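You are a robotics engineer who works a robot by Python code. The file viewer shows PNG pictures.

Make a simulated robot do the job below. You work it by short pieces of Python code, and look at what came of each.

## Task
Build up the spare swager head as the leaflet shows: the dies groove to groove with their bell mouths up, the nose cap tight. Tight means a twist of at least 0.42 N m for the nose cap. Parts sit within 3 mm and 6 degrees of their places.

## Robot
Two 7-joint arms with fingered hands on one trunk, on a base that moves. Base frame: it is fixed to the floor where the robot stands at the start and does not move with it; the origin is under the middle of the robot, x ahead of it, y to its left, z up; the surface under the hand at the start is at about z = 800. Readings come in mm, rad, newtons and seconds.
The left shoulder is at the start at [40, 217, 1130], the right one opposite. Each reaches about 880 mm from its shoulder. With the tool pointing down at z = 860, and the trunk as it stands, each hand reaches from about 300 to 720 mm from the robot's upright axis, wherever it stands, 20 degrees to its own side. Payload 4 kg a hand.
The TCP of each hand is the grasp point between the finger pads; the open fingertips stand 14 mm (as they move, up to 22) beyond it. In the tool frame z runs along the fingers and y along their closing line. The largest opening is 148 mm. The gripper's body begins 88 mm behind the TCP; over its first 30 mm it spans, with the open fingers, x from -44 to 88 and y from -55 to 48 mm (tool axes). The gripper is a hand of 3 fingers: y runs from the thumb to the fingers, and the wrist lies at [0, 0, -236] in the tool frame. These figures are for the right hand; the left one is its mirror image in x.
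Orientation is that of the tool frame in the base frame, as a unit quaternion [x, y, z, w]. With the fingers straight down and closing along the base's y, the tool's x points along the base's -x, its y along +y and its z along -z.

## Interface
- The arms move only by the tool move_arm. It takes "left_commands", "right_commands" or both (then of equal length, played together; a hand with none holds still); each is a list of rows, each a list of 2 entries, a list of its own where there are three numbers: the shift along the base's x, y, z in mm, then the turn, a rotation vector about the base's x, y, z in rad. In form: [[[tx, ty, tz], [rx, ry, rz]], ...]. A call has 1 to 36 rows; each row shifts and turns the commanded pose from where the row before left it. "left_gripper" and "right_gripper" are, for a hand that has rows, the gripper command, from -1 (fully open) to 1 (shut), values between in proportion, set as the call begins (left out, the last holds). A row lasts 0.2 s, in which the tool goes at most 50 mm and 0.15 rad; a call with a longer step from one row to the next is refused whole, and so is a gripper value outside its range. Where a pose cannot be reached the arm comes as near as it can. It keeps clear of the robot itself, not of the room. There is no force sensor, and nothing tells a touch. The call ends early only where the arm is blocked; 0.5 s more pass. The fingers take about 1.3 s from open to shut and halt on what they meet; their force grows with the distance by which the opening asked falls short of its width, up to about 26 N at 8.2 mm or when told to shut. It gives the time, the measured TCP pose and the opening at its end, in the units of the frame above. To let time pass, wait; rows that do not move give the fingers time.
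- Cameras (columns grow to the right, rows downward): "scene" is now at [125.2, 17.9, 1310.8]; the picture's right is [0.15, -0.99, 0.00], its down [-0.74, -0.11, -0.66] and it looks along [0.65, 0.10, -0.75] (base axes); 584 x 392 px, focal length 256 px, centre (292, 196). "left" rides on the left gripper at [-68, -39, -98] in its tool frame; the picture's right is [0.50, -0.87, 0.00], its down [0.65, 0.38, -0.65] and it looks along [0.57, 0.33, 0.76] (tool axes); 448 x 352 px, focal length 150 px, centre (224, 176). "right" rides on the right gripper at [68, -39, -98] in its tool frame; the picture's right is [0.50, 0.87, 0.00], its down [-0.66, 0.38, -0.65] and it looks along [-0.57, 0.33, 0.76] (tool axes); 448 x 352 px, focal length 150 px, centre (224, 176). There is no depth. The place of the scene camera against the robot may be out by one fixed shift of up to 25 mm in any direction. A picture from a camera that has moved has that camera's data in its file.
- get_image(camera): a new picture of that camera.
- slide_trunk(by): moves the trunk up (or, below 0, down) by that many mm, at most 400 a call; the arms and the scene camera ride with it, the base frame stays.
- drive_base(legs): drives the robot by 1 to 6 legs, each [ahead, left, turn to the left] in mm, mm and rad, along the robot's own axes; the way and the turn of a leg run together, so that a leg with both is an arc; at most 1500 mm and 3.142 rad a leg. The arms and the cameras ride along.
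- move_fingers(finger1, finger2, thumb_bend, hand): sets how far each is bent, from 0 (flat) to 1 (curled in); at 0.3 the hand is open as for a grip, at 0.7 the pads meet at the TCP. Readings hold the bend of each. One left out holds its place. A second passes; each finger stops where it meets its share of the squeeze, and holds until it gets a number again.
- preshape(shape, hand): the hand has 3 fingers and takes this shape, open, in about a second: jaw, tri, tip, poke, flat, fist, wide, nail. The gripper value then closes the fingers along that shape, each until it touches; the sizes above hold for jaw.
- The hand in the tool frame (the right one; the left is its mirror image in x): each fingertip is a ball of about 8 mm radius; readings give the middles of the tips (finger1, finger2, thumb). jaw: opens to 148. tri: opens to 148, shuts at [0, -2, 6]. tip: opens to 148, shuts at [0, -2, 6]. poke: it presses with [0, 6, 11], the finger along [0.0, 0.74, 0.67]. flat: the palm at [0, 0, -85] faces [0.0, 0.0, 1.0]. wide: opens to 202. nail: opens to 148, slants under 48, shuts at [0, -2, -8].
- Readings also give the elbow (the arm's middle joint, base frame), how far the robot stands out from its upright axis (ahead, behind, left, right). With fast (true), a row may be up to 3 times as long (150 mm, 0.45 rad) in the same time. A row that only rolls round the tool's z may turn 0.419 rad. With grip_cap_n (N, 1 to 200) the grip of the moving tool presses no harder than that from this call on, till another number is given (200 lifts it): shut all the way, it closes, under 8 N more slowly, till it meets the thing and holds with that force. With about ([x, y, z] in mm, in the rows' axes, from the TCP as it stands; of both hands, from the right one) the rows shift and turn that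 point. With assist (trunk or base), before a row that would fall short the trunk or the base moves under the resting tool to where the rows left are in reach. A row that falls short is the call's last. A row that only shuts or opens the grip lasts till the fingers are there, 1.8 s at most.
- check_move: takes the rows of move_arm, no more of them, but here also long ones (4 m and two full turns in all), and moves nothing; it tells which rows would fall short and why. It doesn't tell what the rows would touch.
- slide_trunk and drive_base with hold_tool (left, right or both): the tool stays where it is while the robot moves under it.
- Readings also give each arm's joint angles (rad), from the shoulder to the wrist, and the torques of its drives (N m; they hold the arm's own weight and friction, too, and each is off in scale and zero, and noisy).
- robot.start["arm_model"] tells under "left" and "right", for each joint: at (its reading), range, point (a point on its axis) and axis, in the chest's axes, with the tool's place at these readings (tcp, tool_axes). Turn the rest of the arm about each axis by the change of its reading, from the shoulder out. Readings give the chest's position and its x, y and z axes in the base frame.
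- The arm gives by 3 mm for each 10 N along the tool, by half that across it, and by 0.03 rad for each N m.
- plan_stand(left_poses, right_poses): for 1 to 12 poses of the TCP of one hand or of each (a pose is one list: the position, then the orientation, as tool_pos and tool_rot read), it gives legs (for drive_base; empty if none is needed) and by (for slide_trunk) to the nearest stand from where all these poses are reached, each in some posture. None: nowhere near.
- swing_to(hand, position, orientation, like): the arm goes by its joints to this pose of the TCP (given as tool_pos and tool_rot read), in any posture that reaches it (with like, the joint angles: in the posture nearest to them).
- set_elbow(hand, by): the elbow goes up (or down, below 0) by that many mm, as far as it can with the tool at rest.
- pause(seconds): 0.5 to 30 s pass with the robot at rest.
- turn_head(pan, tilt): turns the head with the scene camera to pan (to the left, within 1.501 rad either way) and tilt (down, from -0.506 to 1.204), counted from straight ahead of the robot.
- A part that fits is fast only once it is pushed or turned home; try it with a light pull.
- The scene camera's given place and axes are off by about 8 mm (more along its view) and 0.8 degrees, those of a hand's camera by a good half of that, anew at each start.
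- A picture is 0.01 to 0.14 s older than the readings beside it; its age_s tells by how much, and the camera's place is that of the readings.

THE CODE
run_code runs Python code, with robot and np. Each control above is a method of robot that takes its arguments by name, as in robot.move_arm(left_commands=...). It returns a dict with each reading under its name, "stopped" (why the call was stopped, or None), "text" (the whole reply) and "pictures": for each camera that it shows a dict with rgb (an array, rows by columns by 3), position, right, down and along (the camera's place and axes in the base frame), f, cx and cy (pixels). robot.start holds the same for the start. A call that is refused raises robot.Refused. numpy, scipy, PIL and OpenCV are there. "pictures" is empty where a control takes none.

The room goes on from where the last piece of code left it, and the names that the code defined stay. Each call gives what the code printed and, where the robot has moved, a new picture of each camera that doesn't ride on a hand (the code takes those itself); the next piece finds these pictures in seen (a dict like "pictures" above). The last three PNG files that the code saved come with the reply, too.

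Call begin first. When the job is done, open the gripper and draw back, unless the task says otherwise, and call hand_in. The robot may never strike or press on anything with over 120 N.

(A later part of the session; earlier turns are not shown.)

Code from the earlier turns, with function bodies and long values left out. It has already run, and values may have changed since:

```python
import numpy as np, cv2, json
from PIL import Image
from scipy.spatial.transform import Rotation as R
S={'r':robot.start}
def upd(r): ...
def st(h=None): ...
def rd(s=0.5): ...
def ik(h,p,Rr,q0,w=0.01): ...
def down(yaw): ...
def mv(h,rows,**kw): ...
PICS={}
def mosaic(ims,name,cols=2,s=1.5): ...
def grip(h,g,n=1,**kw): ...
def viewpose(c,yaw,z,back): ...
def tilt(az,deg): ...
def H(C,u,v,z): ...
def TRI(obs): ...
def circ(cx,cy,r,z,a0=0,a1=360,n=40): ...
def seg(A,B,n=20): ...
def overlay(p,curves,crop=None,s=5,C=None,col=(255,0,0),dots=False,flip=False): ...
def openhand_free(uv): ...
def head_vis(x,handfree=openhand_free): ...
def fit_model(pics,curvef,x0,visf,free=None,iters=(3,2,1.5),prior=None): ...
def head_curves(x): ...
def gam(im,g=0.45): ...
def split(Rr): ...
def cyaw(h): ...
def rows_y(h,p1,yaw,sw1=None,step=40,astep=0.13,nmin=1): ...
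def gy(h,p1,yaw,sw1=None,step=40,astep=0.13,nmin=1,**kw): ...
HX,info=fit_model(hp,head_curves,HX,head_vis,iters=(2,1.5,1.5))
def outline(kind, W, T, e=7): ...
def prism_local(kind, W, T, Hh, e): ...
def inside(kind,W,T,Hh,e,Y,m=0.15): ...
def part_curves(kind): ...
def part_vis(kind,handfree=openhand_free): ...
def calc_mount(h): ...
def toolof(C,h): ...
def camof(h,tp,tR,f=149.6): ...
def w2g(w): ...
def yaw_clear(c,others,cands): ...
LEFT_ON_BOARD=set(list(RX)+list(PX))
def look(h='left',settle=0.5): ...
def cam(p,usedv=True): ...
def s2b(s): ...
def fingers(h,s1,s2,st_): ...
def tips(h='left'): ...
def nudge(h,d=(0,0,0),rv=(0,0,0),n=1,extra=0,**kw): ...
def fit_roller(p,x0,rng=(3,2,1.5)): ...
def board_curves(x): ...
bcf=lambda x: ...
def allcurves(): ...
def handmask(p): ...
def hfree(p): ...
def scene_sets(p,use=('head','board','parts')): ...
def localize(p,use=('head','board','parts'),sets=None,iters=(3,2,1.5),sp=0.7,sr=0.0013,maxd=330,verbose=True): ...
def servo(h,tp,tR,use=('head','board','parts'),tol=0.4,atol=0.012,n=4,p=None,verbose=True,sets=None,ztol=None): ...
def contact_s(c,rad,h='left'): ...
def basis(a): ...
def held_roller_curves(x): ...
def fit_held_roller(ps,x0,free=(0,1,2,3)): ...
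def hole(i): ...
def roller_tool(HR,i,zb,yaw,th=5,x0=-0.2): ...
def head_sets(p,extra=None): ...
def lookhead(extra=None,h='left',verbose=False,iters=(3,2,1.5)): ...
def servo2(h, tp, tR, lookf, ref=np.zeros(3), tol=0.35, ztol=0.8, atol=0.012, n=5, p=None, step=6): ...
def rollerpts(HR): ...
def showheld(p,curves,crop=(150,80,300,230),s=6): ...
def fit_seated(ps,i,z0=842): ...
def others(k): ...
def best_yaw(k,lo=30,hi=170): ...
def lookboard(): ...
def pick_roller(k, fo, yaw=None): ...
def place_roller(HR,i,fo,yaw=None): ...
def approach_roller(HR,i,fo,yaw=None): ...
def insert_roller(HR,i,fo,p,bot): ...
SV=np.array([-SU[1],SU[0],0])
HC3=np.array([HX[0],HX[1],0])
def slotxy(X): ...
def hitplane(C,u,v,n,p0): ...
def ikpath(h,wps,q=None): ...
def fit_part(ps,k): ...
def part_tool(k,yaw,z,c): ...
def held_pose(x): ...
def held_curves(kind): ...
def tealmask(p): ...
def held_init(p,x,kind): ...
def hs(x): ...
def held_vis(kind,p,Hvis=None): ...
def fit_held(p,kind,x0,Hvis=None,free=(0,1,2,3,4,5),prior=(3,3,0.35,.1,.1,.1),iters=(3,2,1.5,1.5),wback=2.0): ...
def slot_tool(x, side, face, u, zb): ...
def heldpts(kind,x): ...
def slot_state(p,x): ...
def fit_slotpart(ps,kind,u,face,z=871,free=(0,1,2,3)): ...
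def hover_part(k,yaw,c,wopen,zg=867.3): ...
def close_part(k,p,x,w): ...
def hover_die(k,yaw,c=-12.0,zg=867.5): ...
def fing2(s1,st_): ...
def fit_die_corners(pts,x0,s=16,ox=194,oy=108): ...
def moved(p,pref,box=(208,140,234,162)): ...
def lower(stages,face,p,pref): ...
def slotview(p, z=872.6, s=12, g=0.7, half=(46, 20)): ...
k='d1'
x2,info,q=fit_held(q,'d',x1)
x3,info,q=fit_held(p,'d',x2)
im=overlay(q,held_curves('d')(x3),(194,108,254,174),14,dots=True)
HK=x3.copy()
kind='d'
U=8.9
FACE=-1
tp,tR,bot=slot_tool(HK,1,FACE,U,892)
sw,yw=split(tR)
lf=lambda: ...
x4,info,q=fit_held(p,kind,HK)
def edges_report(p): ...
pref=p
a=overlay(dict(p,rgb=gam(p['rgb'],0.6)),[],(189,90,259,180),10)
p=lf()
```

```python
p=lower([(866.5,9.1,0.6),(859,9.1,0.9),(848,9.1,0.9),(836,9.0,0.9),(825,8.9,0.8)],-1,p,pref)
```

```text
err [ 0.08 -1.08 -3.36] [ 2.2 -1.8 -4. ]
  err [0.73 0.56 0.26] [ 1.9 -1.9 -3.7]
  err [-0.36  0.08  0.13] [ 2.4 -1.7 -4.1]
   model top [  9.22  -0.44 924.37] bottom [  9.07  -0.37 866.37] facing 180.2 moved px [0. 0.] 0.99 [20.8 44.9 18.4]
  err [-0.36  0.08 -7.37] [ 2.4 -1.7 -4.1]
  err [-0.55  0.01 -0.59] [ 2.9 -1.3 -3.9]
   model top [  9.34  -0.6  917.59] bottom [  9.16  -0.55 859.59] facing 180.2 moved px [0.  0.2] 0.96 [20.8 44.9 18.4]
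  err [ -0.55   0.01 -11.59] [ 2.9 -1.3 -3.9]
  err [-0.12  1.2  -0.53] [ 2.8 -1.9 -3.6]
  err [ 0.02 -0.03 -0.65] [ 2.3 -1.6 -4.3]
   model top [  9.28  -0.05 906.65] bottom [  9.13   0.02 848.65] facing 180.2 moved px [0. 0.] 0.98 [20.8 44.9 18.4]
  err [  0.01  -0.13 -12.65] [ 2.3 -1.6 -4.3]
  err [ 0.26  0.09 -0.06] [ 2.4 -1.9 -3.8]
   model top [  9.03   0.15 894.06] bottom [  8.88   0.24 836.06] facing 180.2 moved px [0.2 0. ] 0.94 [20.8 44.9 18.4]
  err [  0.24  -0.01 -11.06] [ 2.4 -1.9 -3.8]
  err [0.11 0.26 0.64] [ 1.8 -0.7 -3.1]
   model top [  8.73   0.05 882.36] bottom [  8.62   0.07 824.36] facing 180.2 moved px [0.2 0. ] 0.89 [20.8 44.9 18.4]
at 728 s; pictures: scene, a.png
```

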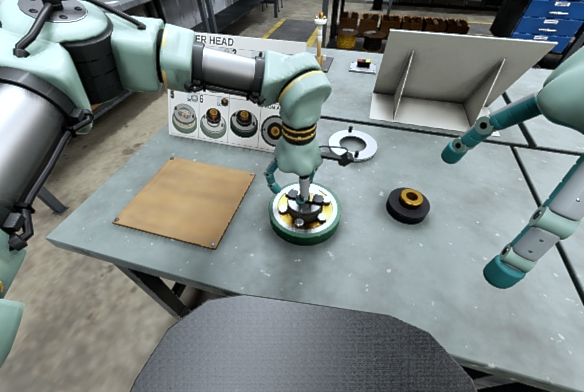

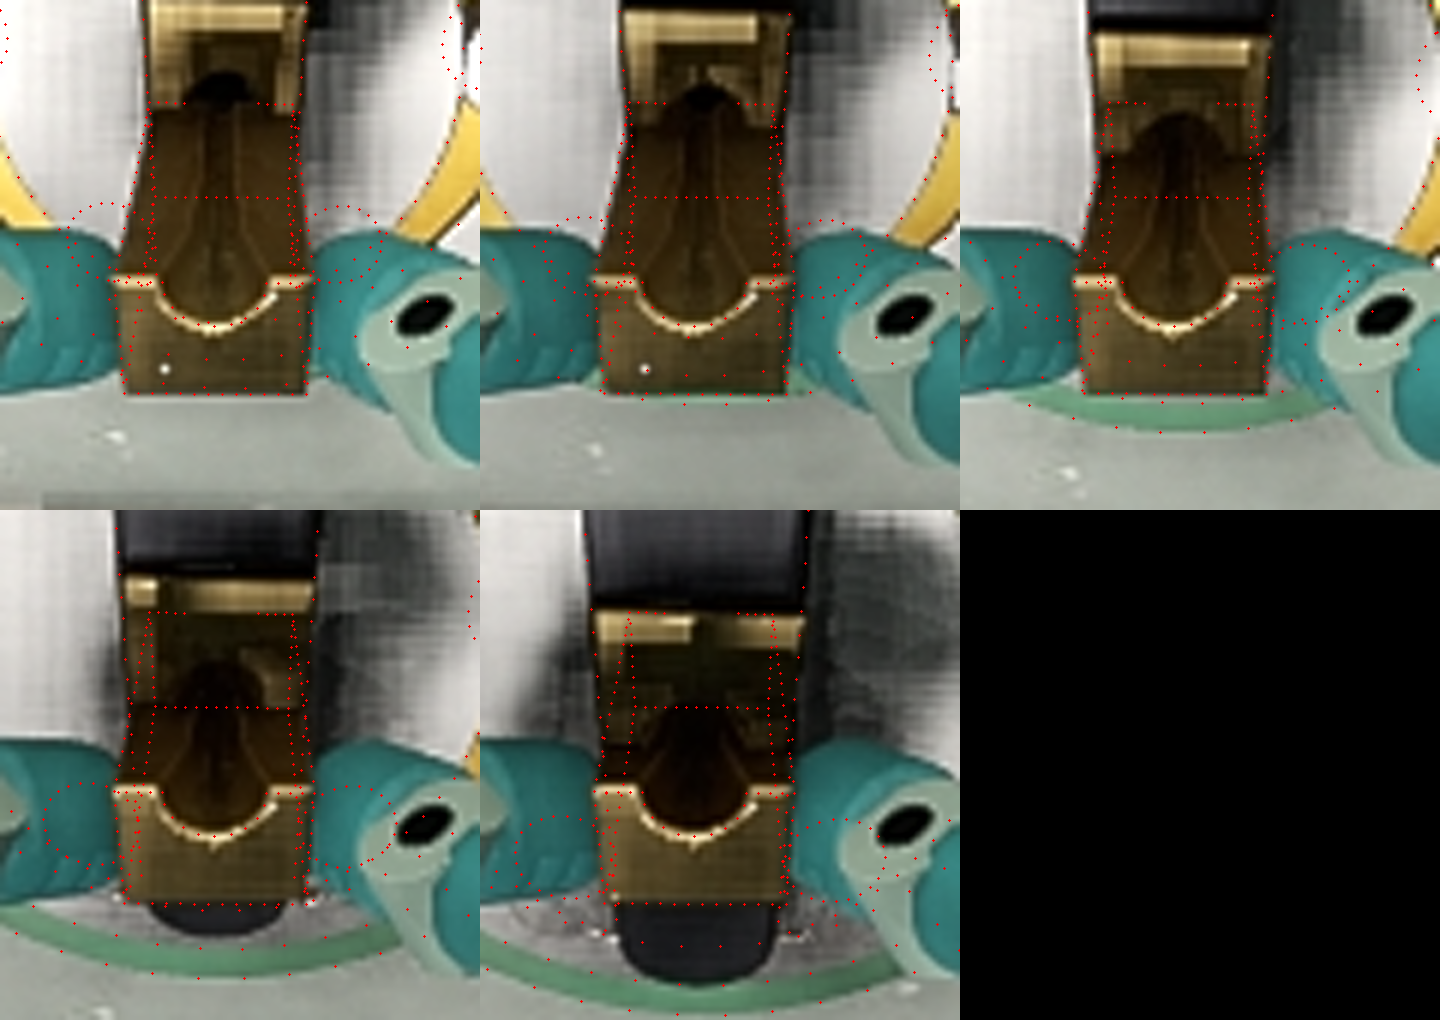

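```python
print(fing2(24,24)); rd(0.5); print(fing2(29,29)); nudge('left',[0,0,32],n=6); pk=lookhead()
upd(robot.preshape(shape='jaw',hand='left')); grip('left',-1,2)
gy('left',viewpose(HX[:2],22,915,-10),22); p2=lookhead(verbose=True)
mosaic([overlay(dict(q,rgb=gam(q['rgb'],0.7)),[],(164,80,284,200),6) for q in (pk,p2)],'a.png',s=1)
mosaic([slotview(pk),slotview(p2)],'b.png',cols=1,s=1)
```

```text
(array([24.9, 44.9, 24.8]), array([5.6, 5.9, 5.5]), 28.2)
(array([29.9, 44.9, 30.4]), array([6. , 5.9, 6. ]), 36.8)
loc n 205 med px 0.18 shift [-0.58  0.5  -0.51] [ 0.2  0.1 -0.2] tool [487.67  37.29 915.25]
at 737 s; pictures: scene, a.png, b.png
```

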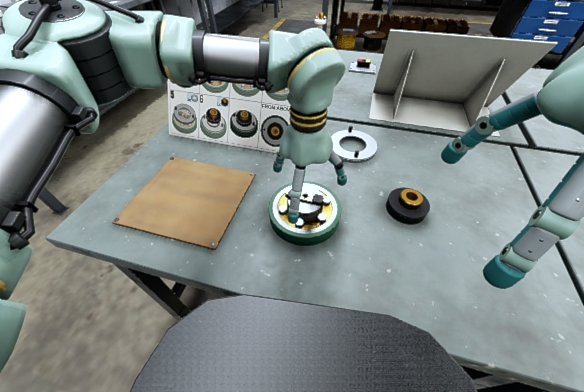

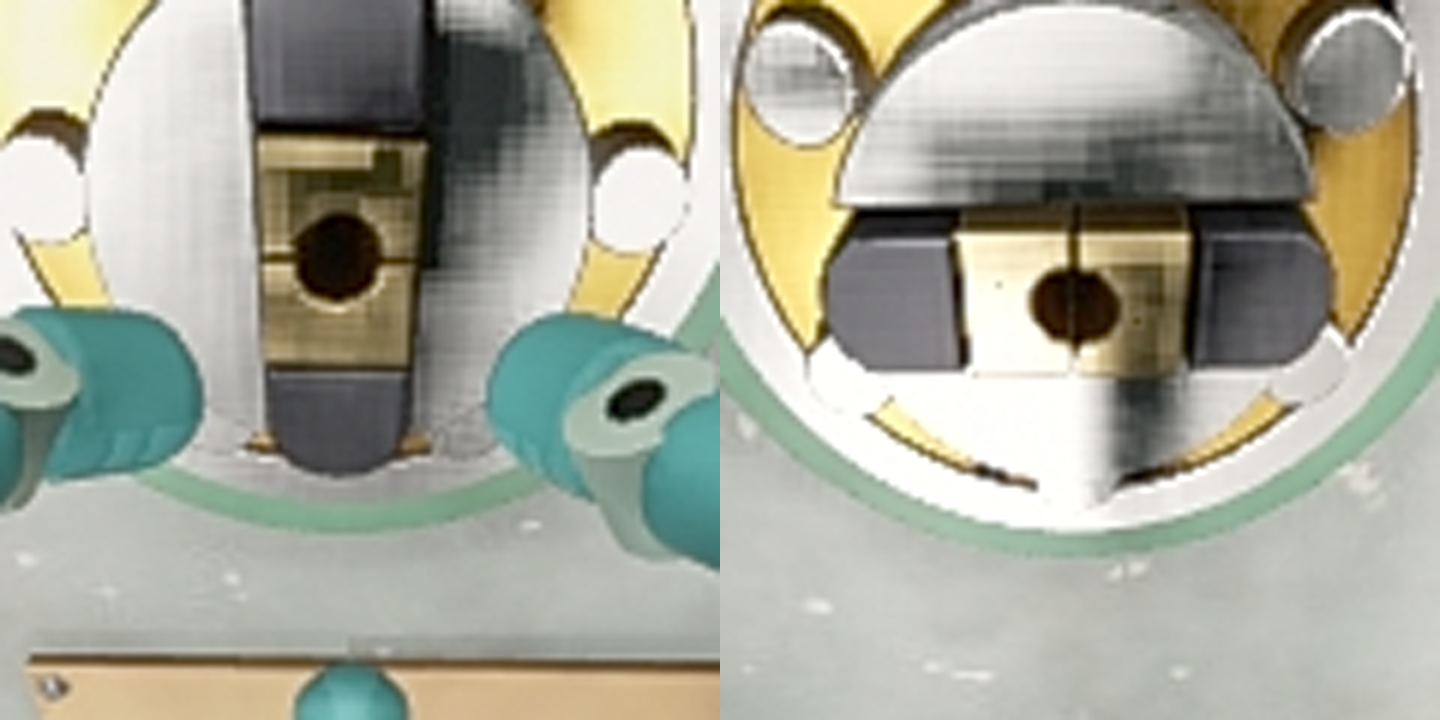

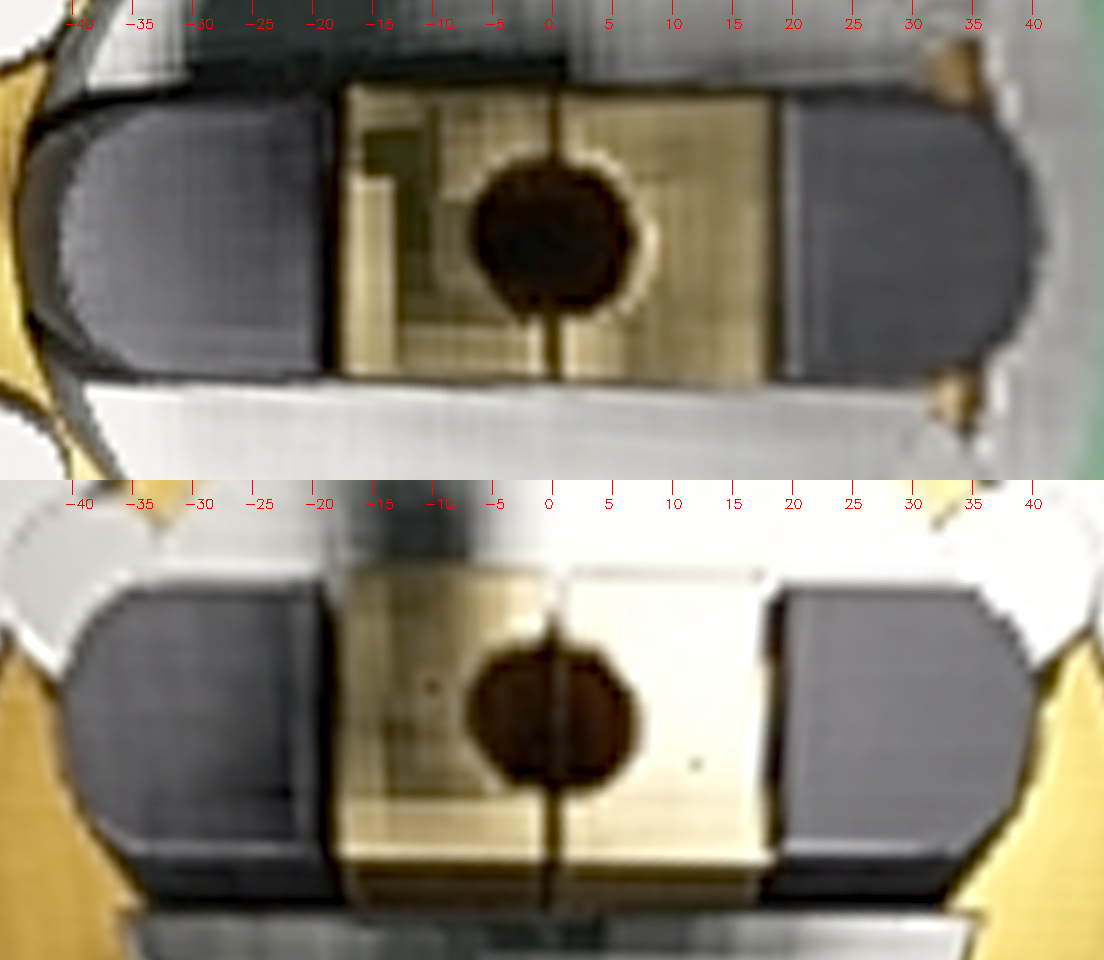

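```python
def snapg(pp,yaw,az=0,t=0,h='left'):
    sw=tilt(az,t); rows=rows_y(h,pp,yaw,sw); c=robot.check_move(**{h+'_commands':rows[:36]})['text']
    if not c.startswith('every row'): print(pp,c[:300]); return None
    mv(h,rows); return look(h)
gy('left',[520,30,960],120)
rv=[]
for pp,yaw,az,t in [([560,-60,950],130,0,0),([560,-110,940],140,270,15),([620,-40,940],190,0,10),([690,-60,920],200,0,30),([690,-20,900],170,340,40),([540,-120,900],140,290,45)]:
    q=snapg(pp,yaw,az,t)
    if q is not None: rv.append(q)
mosaic([q['rgb'] for q in rv],'a.png',cols=3,s=1.1); st('left')
```

```text
left t 754.7 [ 541.1 -122.9  901.7] rot [ 0.869 -0.314  0.247  0.293] w 147.2 j [1.314, 0.304, -1.408, 1.679, -2.204, 1.049, 1.972]
at 755 s; pictures: scene, a.png
```

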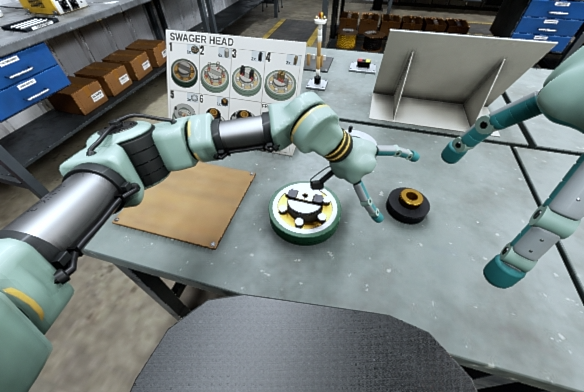

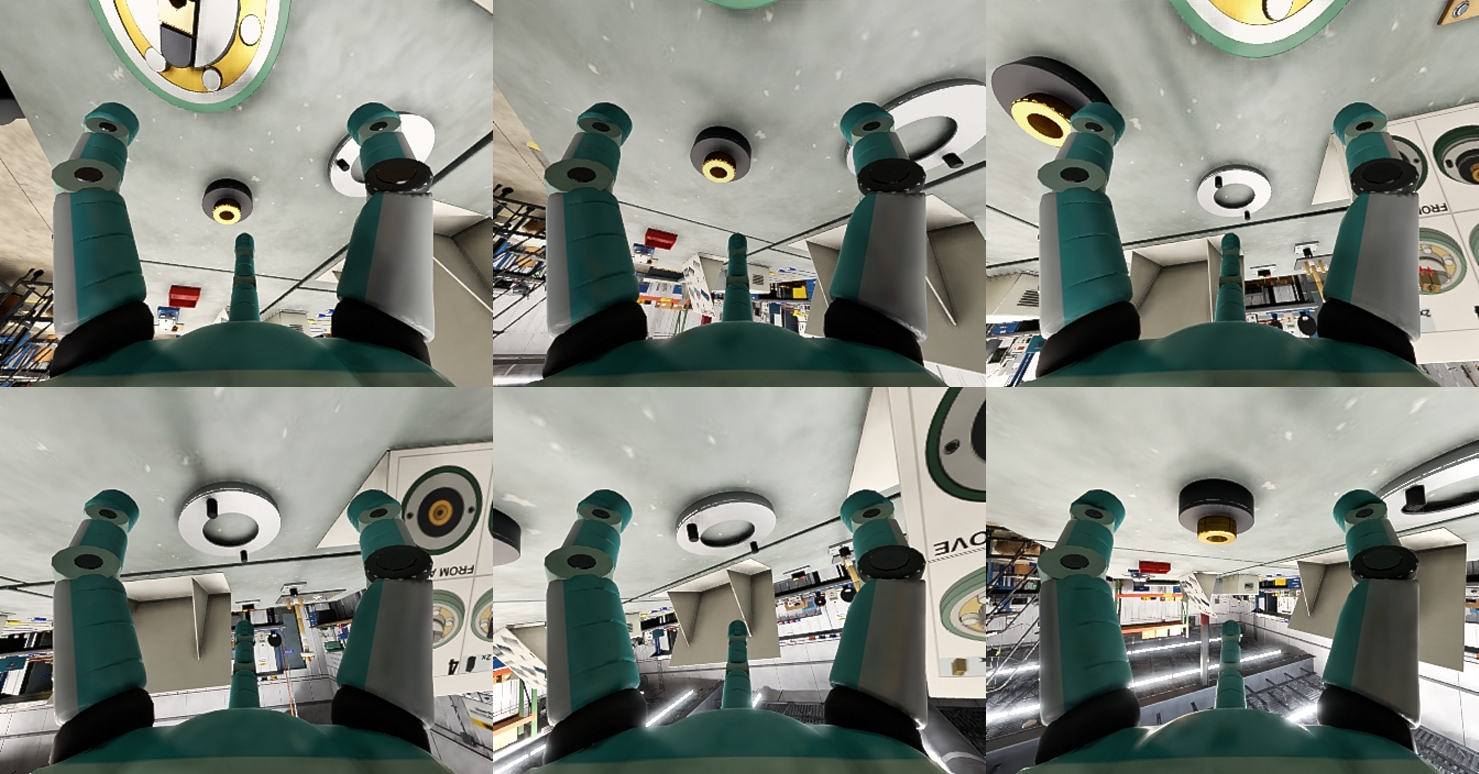

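```python
gy('left',[540,-80,980],140)
mosaic([overlay(rv[3],[],(154,70,264,170),6),overlay(rv[4],[],(154,70,264,170),6),overlay(rv[5],[],(154,65,264,165),6),overlay(rv[1],[],(154,90,264,190),6)],'a.png',s=1)
```

```text
at 757 s; pictures: scene, a.png
```

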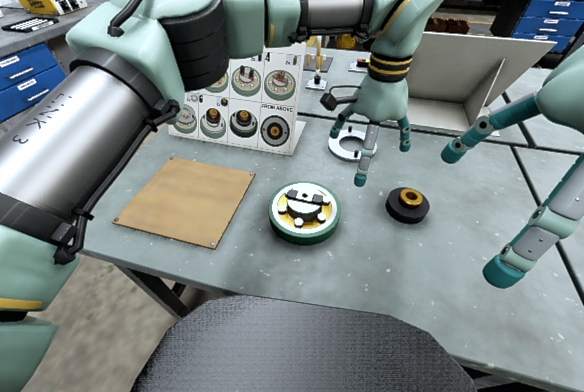

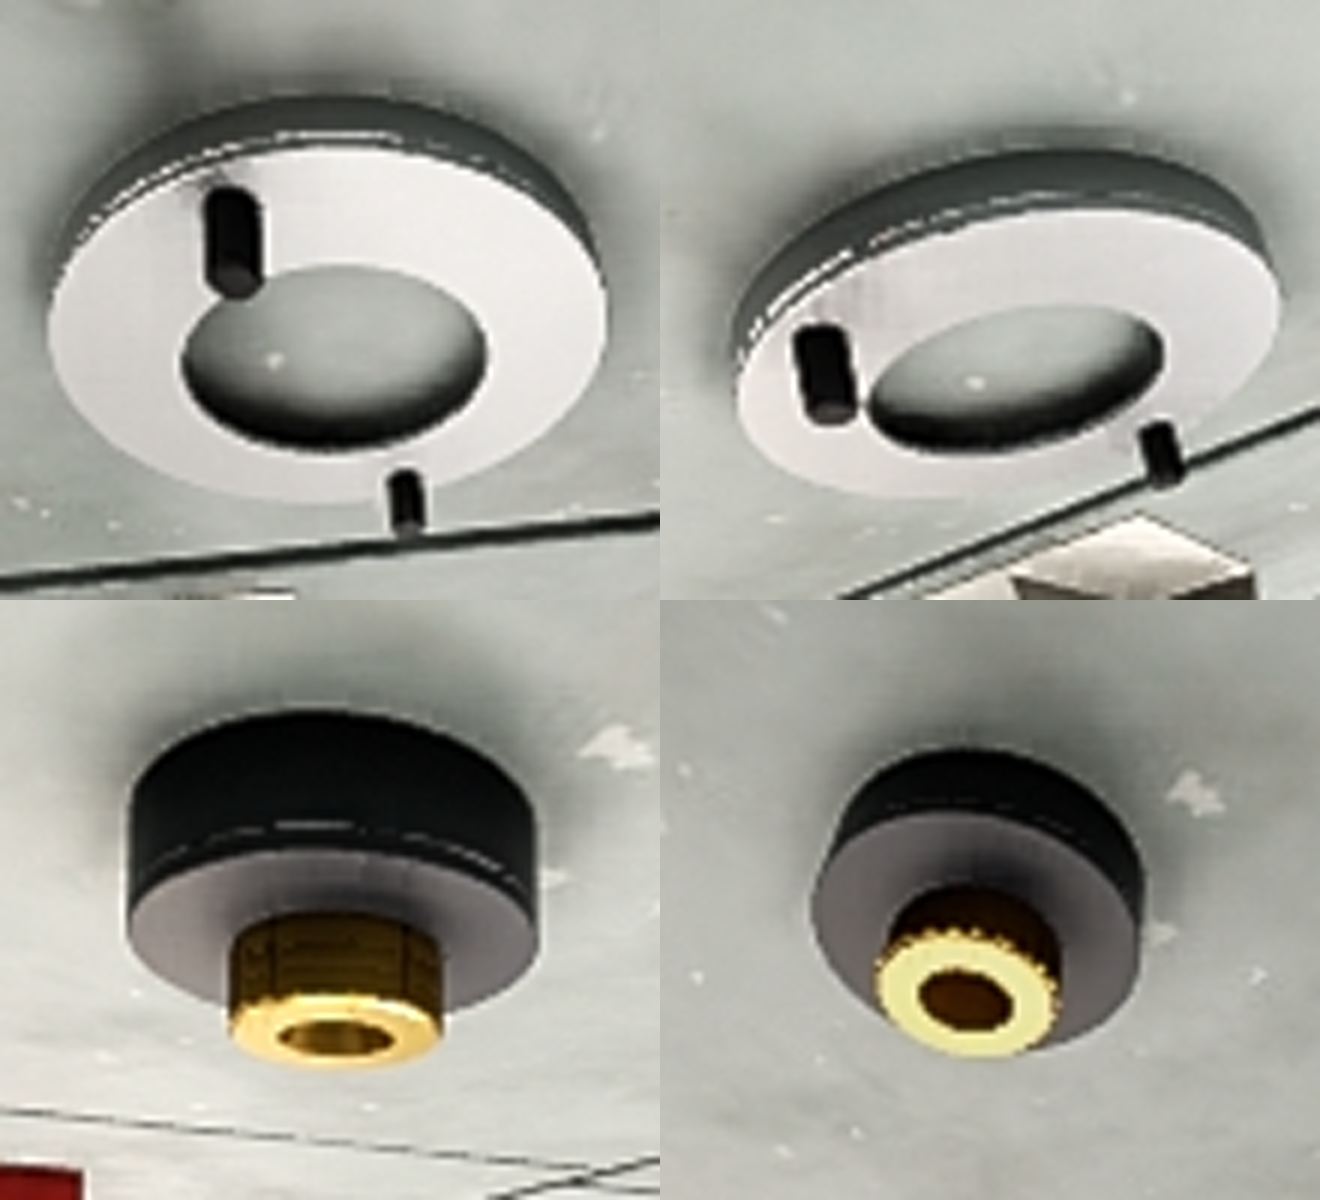

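```python
def px(q,u,v,ox,oy,x0,y0): return (q['C'],x0+(u-ox)/6,y0+(v-oy)/6)
K1,e=TRI([px(rv[3],237,281,0,0,154,70),px(rv[4],832,412,660,0,154,70),(rv[2]['C'],(1219-986)/1.1,186/1.1),(cam(PICS['h3']),(1261-672)/1.5+2,(626-528)/1.5)][:3]); print('knob1',K1,e)
K2,e=TRI([px(rv[3],408,528,0,0,154,70),px(rv[4],1166,478,660,0,154,70),(rv[1]['C'],(957-493)/1.1,164/1.1)]); print('knob2',K2,e)
CT,e=TRI([px(rv[5],337,1037,0,600,154,65),px(rv[1],966,998,660,600,154,90),(rv[0]['C'],227/1.1,215/1.1)]); print('cap top',CT,e)
def ring_curves(x):
    cx,cy,zt,ro,ri,zb,rb=x
    return [circ(cx,cy,ro,zt,n=60),circ(cx,cy,ri,zt,n=50),circ(cx,cy,rb,zb,n=60)]
def nearside(cx,cy,X,C,m=0.25):
    a=X[:2]-[cx,cy]; b=C['c'][:2]-X[:2]; return a@b/np.linalg.norm(a)/np.linalg.norm(b)>m
rp_=[rv[2],rv[3],rv[4],PICS['lc4'],PICS['lc1'],PICS['lc12'],PICS['lc8'],PICS['h3'],PICS['h1'],PICS['lc7']]
rc=(K1+K2)/2
RG,info=fit_model(rp_,ring_curves,[rc[0],rc[1],815,75,42,800,76],lambda x:(lambda ci,X,uv,C:openhand_free(uv) and (ci<2 or nearside(x[0],x[1],X,C))),iters=(4,3,2,1.5)); print('ring',RG.round(2),info)
def cap_curves(x):
    cx,cy,z1,r1,z2,r2,r3,zb,rb=x
    return [circ(cx,cy,r1,z1,n=50),circ(cx,cy,r2,z2,n=40),circ(cx,cy,r3,z2,n=24),circ(cx,cy,rb,zb,n=50)]
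cp_=[rv[0],rv[1],rv[5],rv[2],PICS['hc1'],PICS['lc4'],PICS['lc7'],PICS['lc12'],PICS['lc0']]
CP,info=fit_model(cp_,cap_curves,[CT[0],CT[1],CT[2]-22,47,CT[2],24,12,800,48],lambda x:(lambda ci,X,uv,C:openhand_free(uv) and (ci in(1,2) or nearside(x[0],x[1],X,C,0.25 if ci==3 else -0.6))),iters=(4,3,2,1.5)); print('cap',CP.round(2),info)
mosaic([overlay(rv[3],ring_curves(RG),(154,70,264,170),6,dots=True),overlay(rv[4],ring_curves(RG),(154,70,264,170),6,dots=True),overlay(rv[5],cap_curves(CP),(154,65,264,165),6,dots=True),overlay(rv[1],cap_curves(CP),(154,90,264,190),6,dots=True)],'a.png',s=1)
```

```text
knob1 [724.68165661 -92.9220758  832.07576035] [[-0.1, -0.7], [0.1, 0.1], [0.1, 0.4]]
knob2 [849.77523042 -76.15199648 831.57962841] [[0.4, -0.8], [0.2, 0.2], [-0.6, 1.0]]
cap top [ 555.06188879 -209.41127337  848.20487968] [[0.1, -0.0], [-0.1, 0.0], [0.0, -0.0]]
ring [785.32 -84.12 814.07  73.93  41.28 798.85  72.6 ] (993, 0.19041067345490414)
cap [ 555.05 -211.83  827.37   47.61  847.01   25.18   13.11  800.75   47.41] (718, 0.2572440721141931)
at 757 s; pictures: a.png
```

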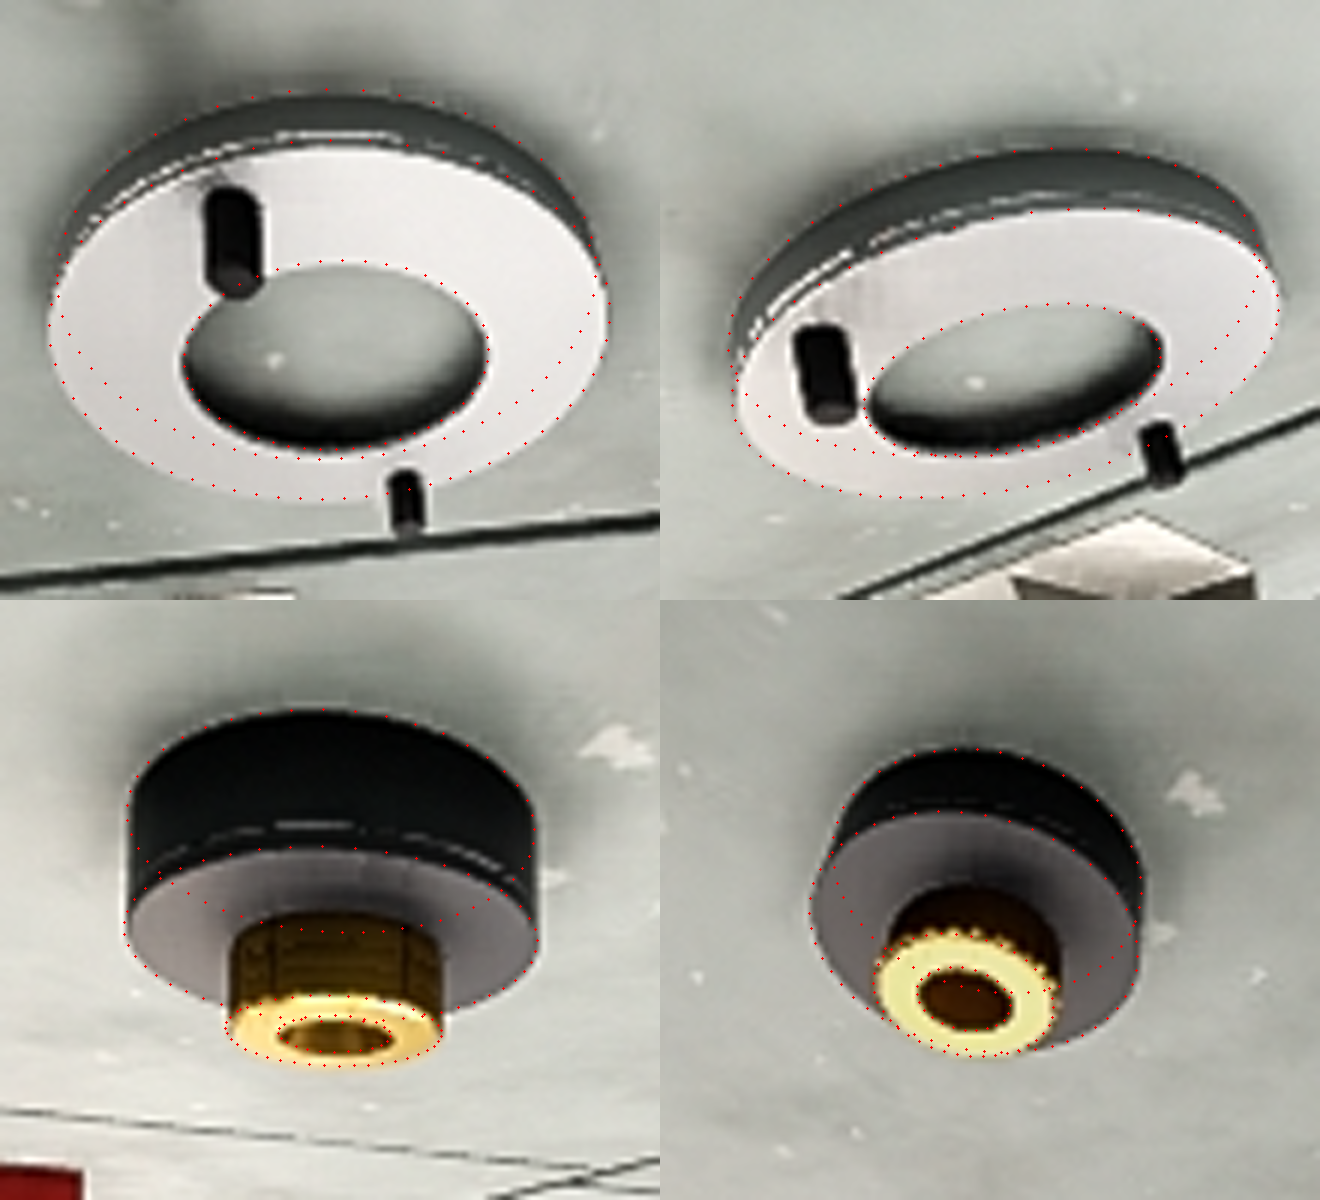

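```python
for h,yw in [('left',100),('right',0)]:
    r=robot.plan_stand(**{h+'_poses':[[785,-84,812,*down(yw).as_quat()],[785,-84,900,*down(yw).as_quat()],[499,35,900,*down(yw).as_quat()]]}); print(h,r['text'])
mosaic([gam(PICS[n]['rgb'],0.55) for n in ['lc1','lc5','lc10','b2']],'a.png',s=1.6)
```

```text
left legs: [[75.0, 0.0, 0.0], [0.0, 0.0, -1.571]]
by: -200.0
right legs: [[75.0, 0.0, 0.0], [0.0, 0.0, 1.047]]
by: -200.0
at 757 s; pictures: scene, a.png
```

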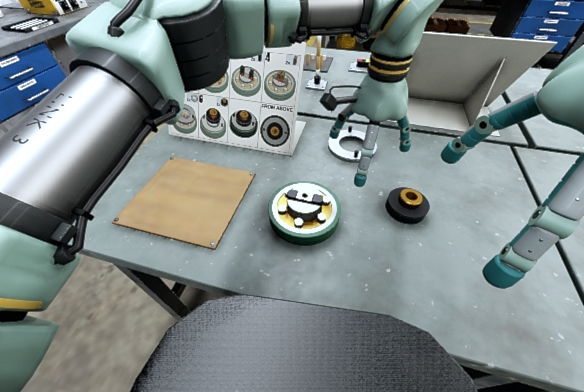

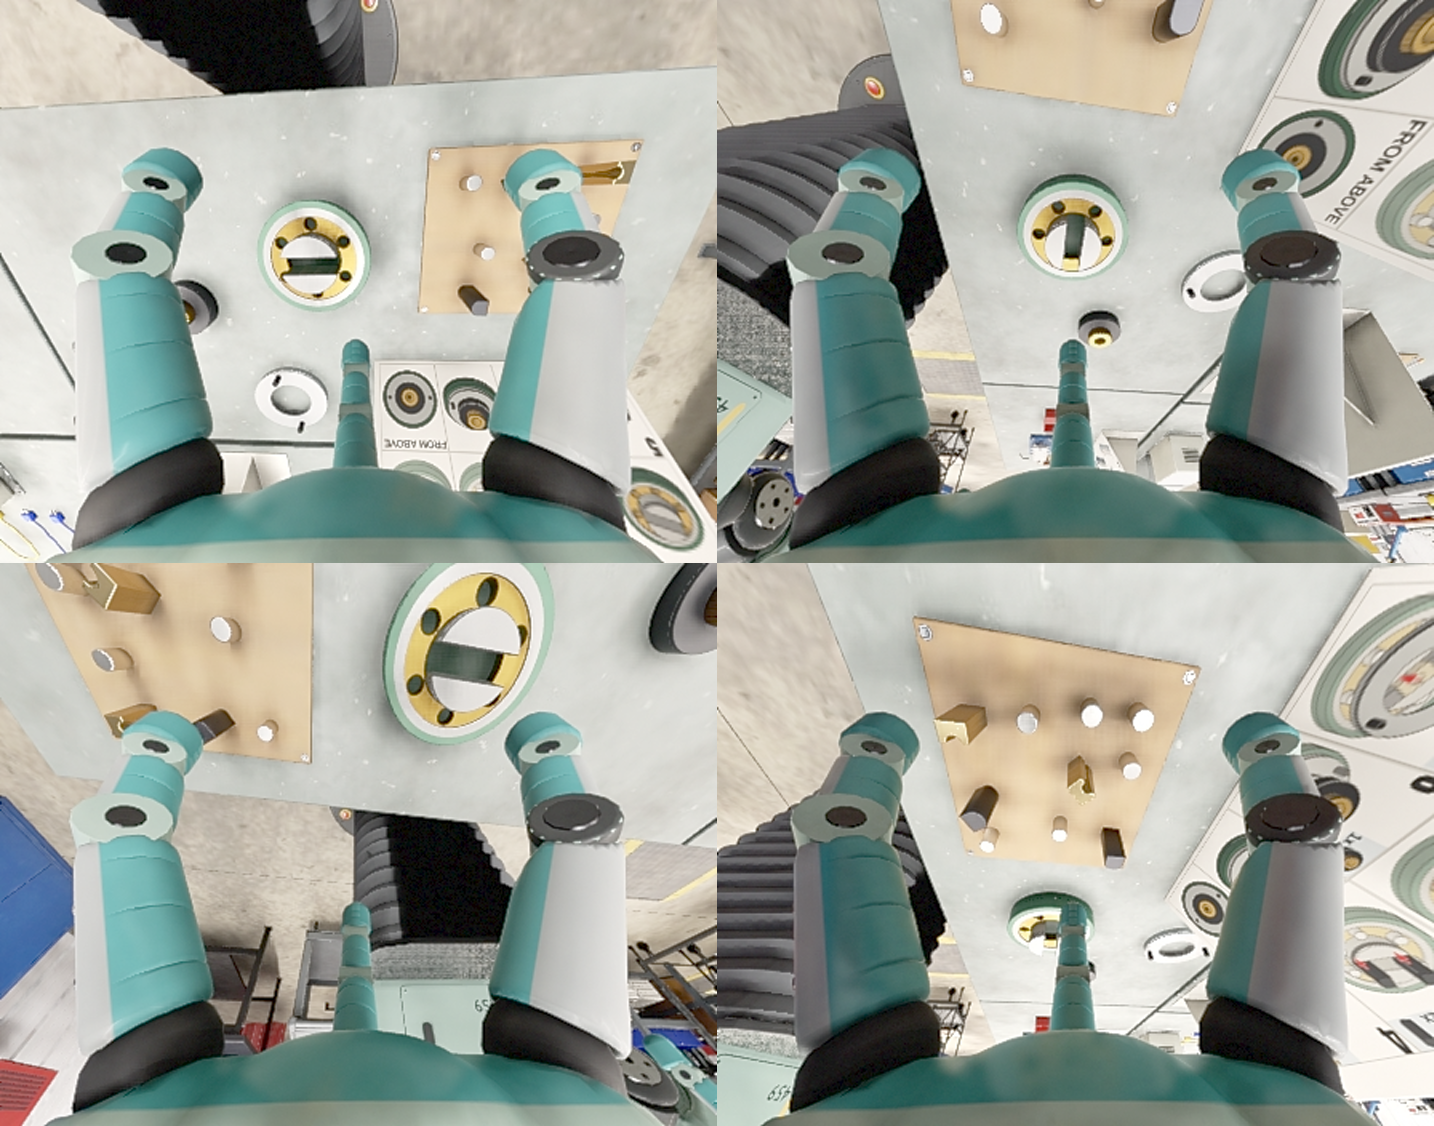

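```python
def raydist(C,u,v):
    d=C['M']@np.array([(u-C['cx'])/C['f'],(v-C['cy'])/C['f'],1]); t=-(C['c'][:2]@d[:2])/(d[:2]@d[:2]); X=C['c']+t*d; return np.hypot(*X[:2]).round(0),X.round(0)
C=cam(PICS['lc5']); print(raydist(C,(950-717)/1.6,290/1.6),raydist(C,(935-717)/1.6,215/1.6))
C=cam(PICS['b2']); print(raydist(C,(946-717)/1.6,(925-563)/1.6))
C=cam(PICS['lc10']); print(raydist(C,353/1.6,(900-563)/1.6),raydist(C,510/1.6,(880-563)/1.6))
C=cam(PICS['lc1']); print(raydist(C,98/1.6,1),raydist(C,352/1.6,20/1.6)); print('edge',H(C,1,109/1.6,800),H(C,715/1.6,67/1.6,800))
print(S['r']['text'])
def ik_at(h,pos,Rr,base=(0,0,0),dz=0,q0=None):
    # pose seen from a moved base
    Rb=R.from_euler('z',base[2],degrees=True).inv(); pp=Rb.apply(np.array(pos)-[base[0],base[1],dz])
    return ik(h,pp,Rb*Rr,np.array(PICS['v10']['q']) if q0 is None else q0)
for b in [(0,0,-45),(0,0,-60),(0,0,-70),(30,0,-50),(50,0,-50)]:
    q,e=ik_at('left',[785,-84,809],down(60),b,-60); q2,e2=ik_at('left',[499,35,900],down(140),b,-60); print(b,q.round(2),round(e,1),q2.round(2),round(e2,1))
```

```text
(np.float64(259.0), array([ 205., -159.,  738.])) (np.float64(122.0), array([ 73., -97., 465.]))
(np.float64(230.0), array([ 199., -116.,  732.]))
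(np.float64(159.0), array([  3., 159., 776.])) (np.float64(219.0), array([ 141., -168.,  828.]))
(np.float64(221.0), array([ 165., -147.,  817.])) (np.float64(142.0), array([  3., 142., 358.]))
edge [ 227.9366806  -360.64437495  800.        ] [347.11789782 549.32313777 800.        ]
t: 756.7
left_tool_pos: [538.2, -77.4, 978.9]
left_tool_rot: [0.939, -0.344, 0.002, 0.001]
left_gripper_width: 147.2
left_shape: jaw
left_bend: [0.3, 0.3, 0.3]
left_fingertips: [[-71.0, 40.6, 5.7], [71.1, 41.3, 6.1], [-0.7, -81.1, 6.3]]
left_joint angles: [1.826, -0.059, -1.73, 1.115, -1.854, 1.845, 1.433]
left_joint torques: [18.47, 0.92, 6.16, -1.7, -0.16, 0.05, 0.05]
left_elbow: [391.0, 164.7, 1219.2]
right_tool_pos: [299.3, -178.9, 1113.3]
right_tool_rot: [0.005, 1.0, 0.003, 0.003]
right_gripper_width: 147.9
right_shape: jaw
right_bend: [0.3, 0.3, 0.3]
right_fingertips: [[70.9, 40.8, 5.7], [-70.8, 40.9, 6.2], [0.1, -81.9, 6.4]]
right_joint angles: [2.611, 0.731, -1.991, 2.264, 2.854, -1.677, 0.241]
right_joint torques: [9.25, -5.01, 3.66, -3.67, 0.1, 0.08, 0.04]
right_elbow: [197.4, -438.3, 1377.6]
left joints allow a turn about the tool's z of: [4.363, -1.571]
trunk travel left (down, up): [-304.0, 202.0]
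robot x, y, heading: [0.6, -2.3, 0.002]
stands out: [604.0, 276.0, 276.0, 516.0]
chest position: [3.9, -2.0, 1133.4]
chest axes: [[1.0, 0.0, -0.0041], [0.0, 1.0, 0.0017], [0.0041, -0.0017, 1.0]]
head pan, tilt: [0.152, 0.846]
(0, 0, -45) [ 1.52  0.64 -1.56  0.43 -2.14  1.84 -0.53] 0.0 [ 1.55  1.4  -1.32  2.26 -2.18  2.18  1.77] 0.0
(0, 0, -60) [ 1.49  1.19 -1.56  0.94 -2.12  1.82 -0.3 ] 0.0 [ 1.73  1.82 -1.44  2.39 -2.19  2.24  1.7 ] 0.0
(0, 0, -70) [ 1.45  1.48 -1.55  1.08 -2.08  1.78 -0.26] 0.0 [ 1.76  2.11 -1.4   2.43 -2.26  2.37  1.54] 0.0
(30, 0, -50) [ 1.51  0.97 -1.57  0.97 -2.14  1.82 -0.22] 0.0 [ 1.62  1.54 -1.36  2.42 -2.12  2.16  1.89] 0.0
(50, 0, -50) [ 1.51  1.01 -1.57  1.11 -2.15  1.82 -0.12] 0.0 [ 1.62  1.53 -1.35  2.49 -2.1   2.15  1.98] 0.0
at 757 s; pictures: none, as the robot has not moved
```

```python
print(fingers('left',63,76,63)); rd(0.5); print(tips())
yaw=HX[9]-60; c=HC3+SV*28.0
gy('left',c+[0,0,930],yaw); gy('left',c+[0,0,895],yaw)
def handmask_reset(p): p.pop('hm',None)
p=servo2('left',c+[0,0,890],down(yaw),lookhead,tol=0.6,ztol=1.5,n=3)
p=servo2('left',c+[0,0,857],down(yaw),lookhead,p=p,tol=0.4,ztol=1.0,n=5)
print([slotxy(p['vtp']+p['vtR'].apply(t)).round(1) for t in S['r']['left_fingertips']])
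mosaic([overlay(p,[],(114,60,334,200),5),slotview(p,half=(55,22),s=10)],'a.png',cols=1,s=1)
```

```text
(array([63.7, 75.8, 63.8]), array([6.3, 5.6, 5.1]), 95.1)
(array([63.7, 75.8, 63.3]), array([6.3, 5.6, 5.6]), 94.2)
  err [ 1.05  1.17 -6.79] [-0.1  0.4  3.2]
  err [ 0.28 -0.44  0.23] [-0.3 -0.2  2.3]
  err [  0.28  -0.44 -32.77] [-0.3 -0.2  2.3]
  err [-0.58  0.24  0.96] [-0.9  0.4  3.2]
  err [-0.41 -0.9   0.04] [-0.6  0.5  3. ]
  err [ 0.28  0.33 -0.17] [-0.5  0.1  3. ]
  err [ 0.46 -0.84 -0.95] [-0.6  1.   2.7]
  err [0.3  0.04 0.33] [-0.4 -0.2  3.1]
[array([ 55.1,  -3.6, 850.4]), array([  0.4, 104.1, 851.1]), array([-55.6,  -3.8, 850.5])]
at 772 s; pictures: scene, a.png
```

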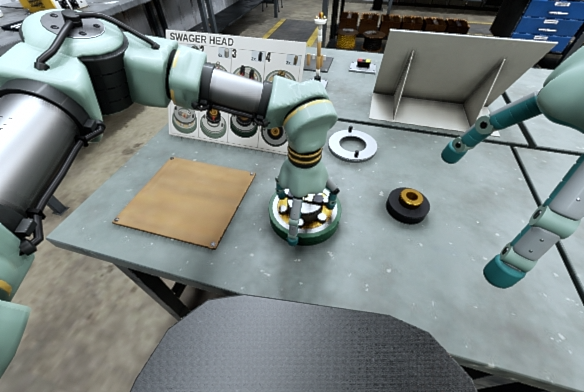

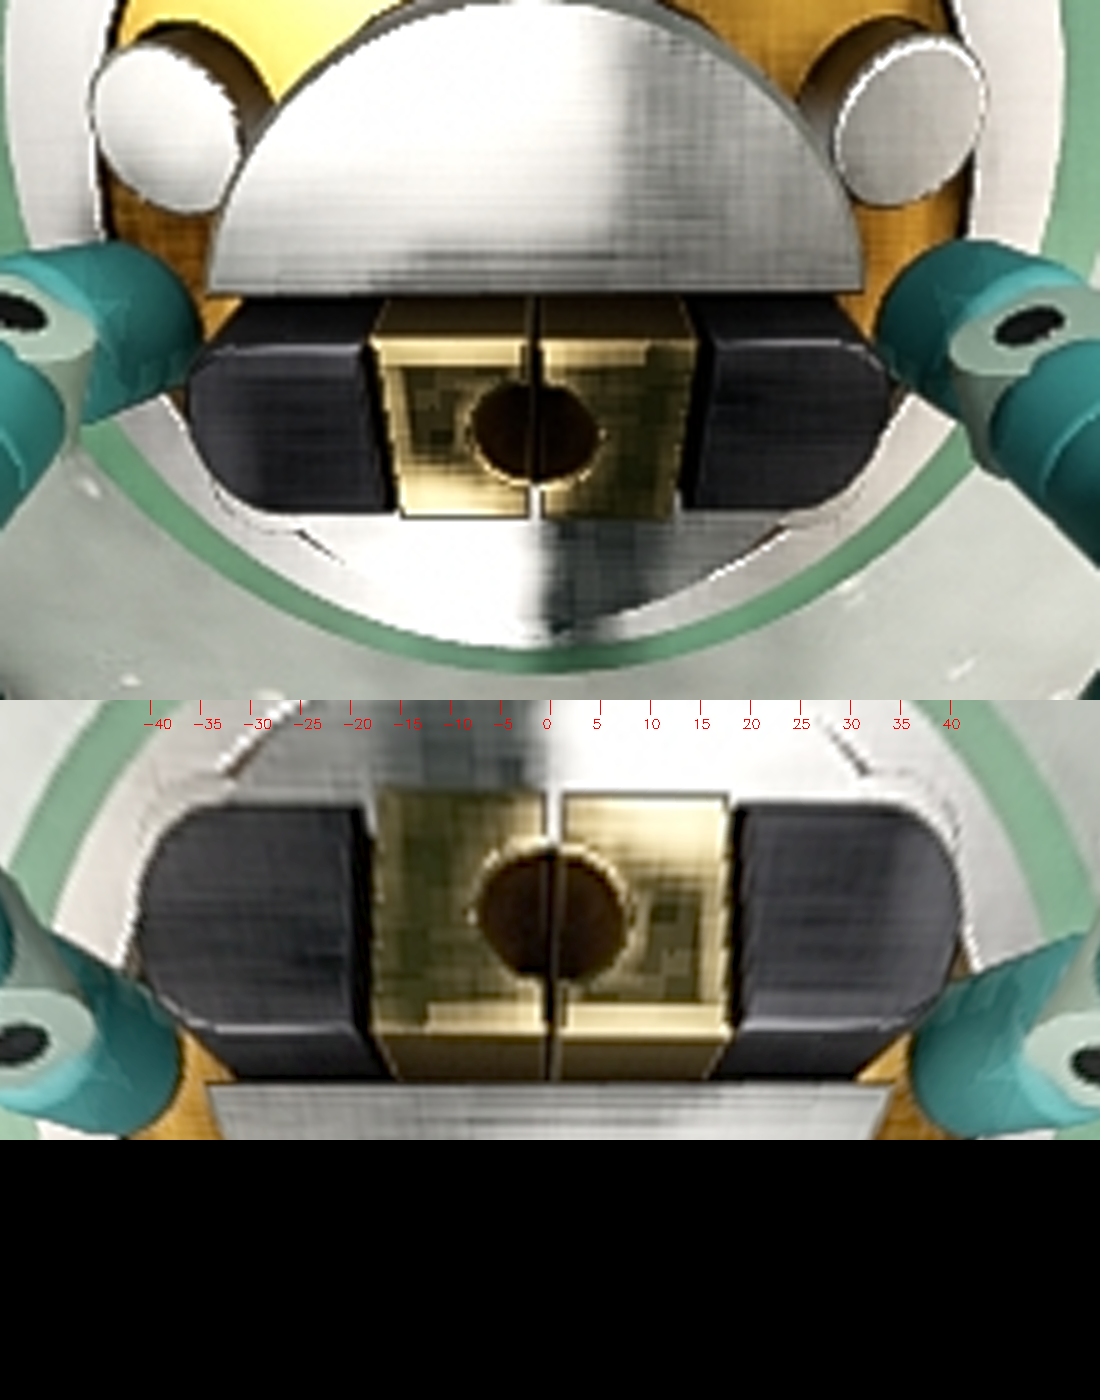

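```python
ims=[]; C0=p['C']
for s in [57,55,53.5,52.3]:
    t=fing2(s,s); q=lookhead(); print(s,t,q['vtp'].round(1),[slotxy(q['vtp']+q['vtR'].apply(t)).round(1) for t in S['r']['left_fingertips'][::2]])
    ims.append(slotview(q,half=(55,17),s=9))
mosaic(ims,'a.png',cols=1,s=1)
```

```text
57 (array([57.7, 75.8, 58.5]), array([5.9, 5.6, 6.7]), 85.5) [470.7  38.3 856.7] [array([ 49.9,  -0.6, 850.9]), array([-50.6,  -1.1, 850. ])]
55 (array([56.7, 75.8, 50.4]), array([6.3, 5.6, 5. ]), 78.0) [471.7  39.4 856.6] [array([ 48.1,  -0.4, 850.6]), array([-49.9,  -1.6, 848.9])]
53.5 (array([54.2, 75.8, 54.3]), array([4.8, 5.6, 4.9]), 77.7) [471.3  36.3 857. ] [array([ 46.9,  -0.9, 849.9]), array([-43.5,   3.3, 853.2])]
52.3 (array([53.6, 75.8, 51.7]), array([4.6, 5.6, 5.5]), 76.1) [471.2  38.  856.2] [array([ 44.8,  -0.2, 850.6]), array([-45.7,   1.6, 850.9])]
at 780 s; pictures: scene, a.png
```

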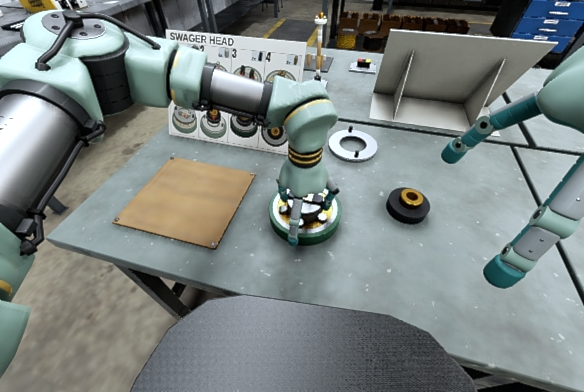

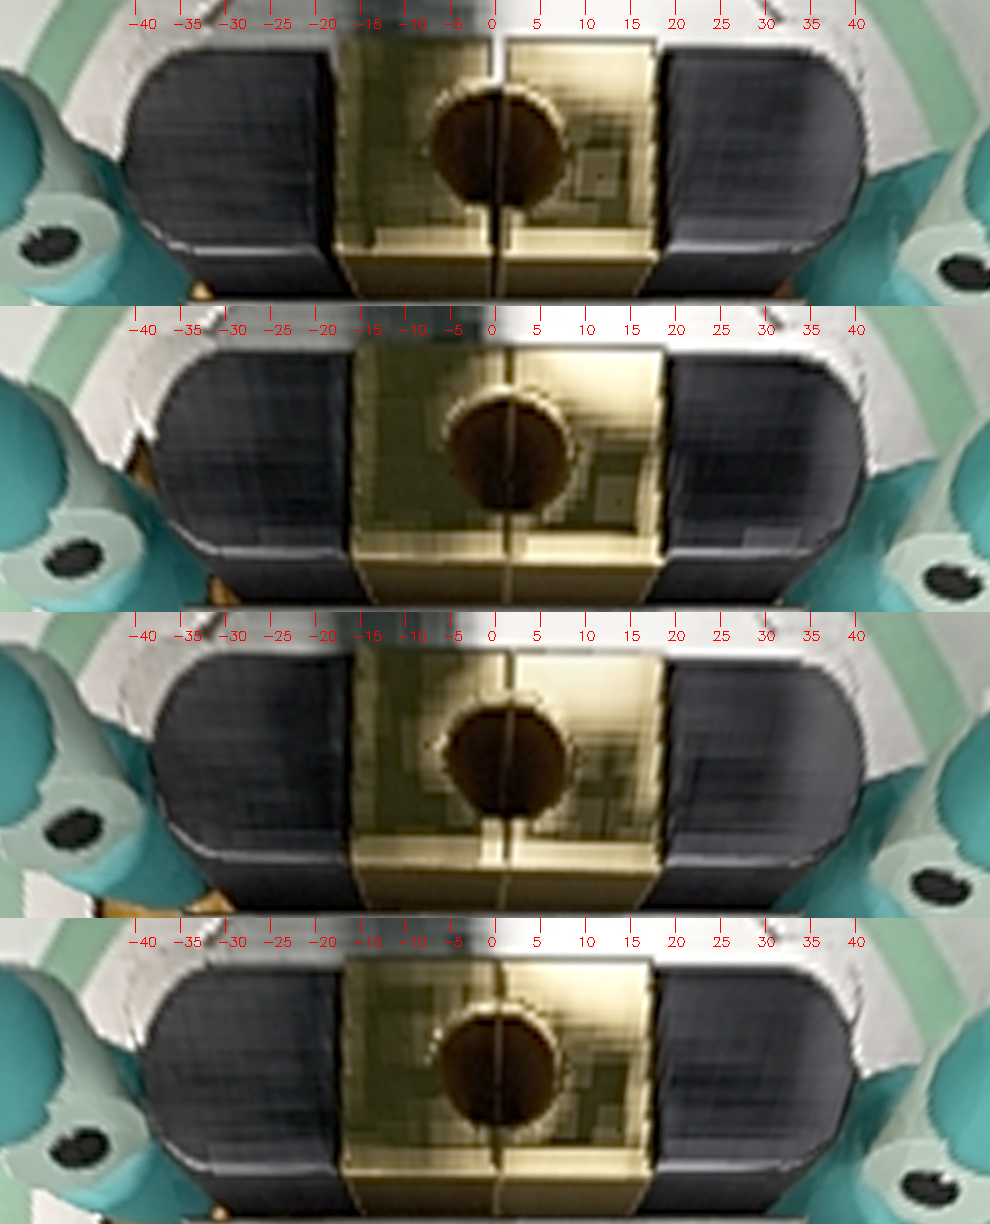

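```python
print(fing2(63,63)); rd(0.5); q1=lookhead()
nudge('left',[0,0,35],n=6); q2=lookhead()
upd(robot.preshape(shape='jaw',hand='left')); grip('left',-1,2)
gy('left',viewpose(HX[:2],112,915,-10),112); q3=lookhead(verbose=True)
mosaic([slotview(q,half=(55,17),s=9) for q in (q1,q2,q3)],'a.png',cols=1,s=1)
Image.fromarray(overlay(q3,head_curves(HX),(114,20,334,200),5,dots=True)).save('b.png')
```

```text
(array([63.9, 75.8, 63.6]), array([6.1, 5.6, 6.3]), 95.3)
loc n 241 med px 0.24 shift [-0.69  0.39 -0.3 ] [-0.1  0.2 -0.1] tool [496.62  25.4  916.02]
at 789 s; pictures: scene, a.png, b.png
```

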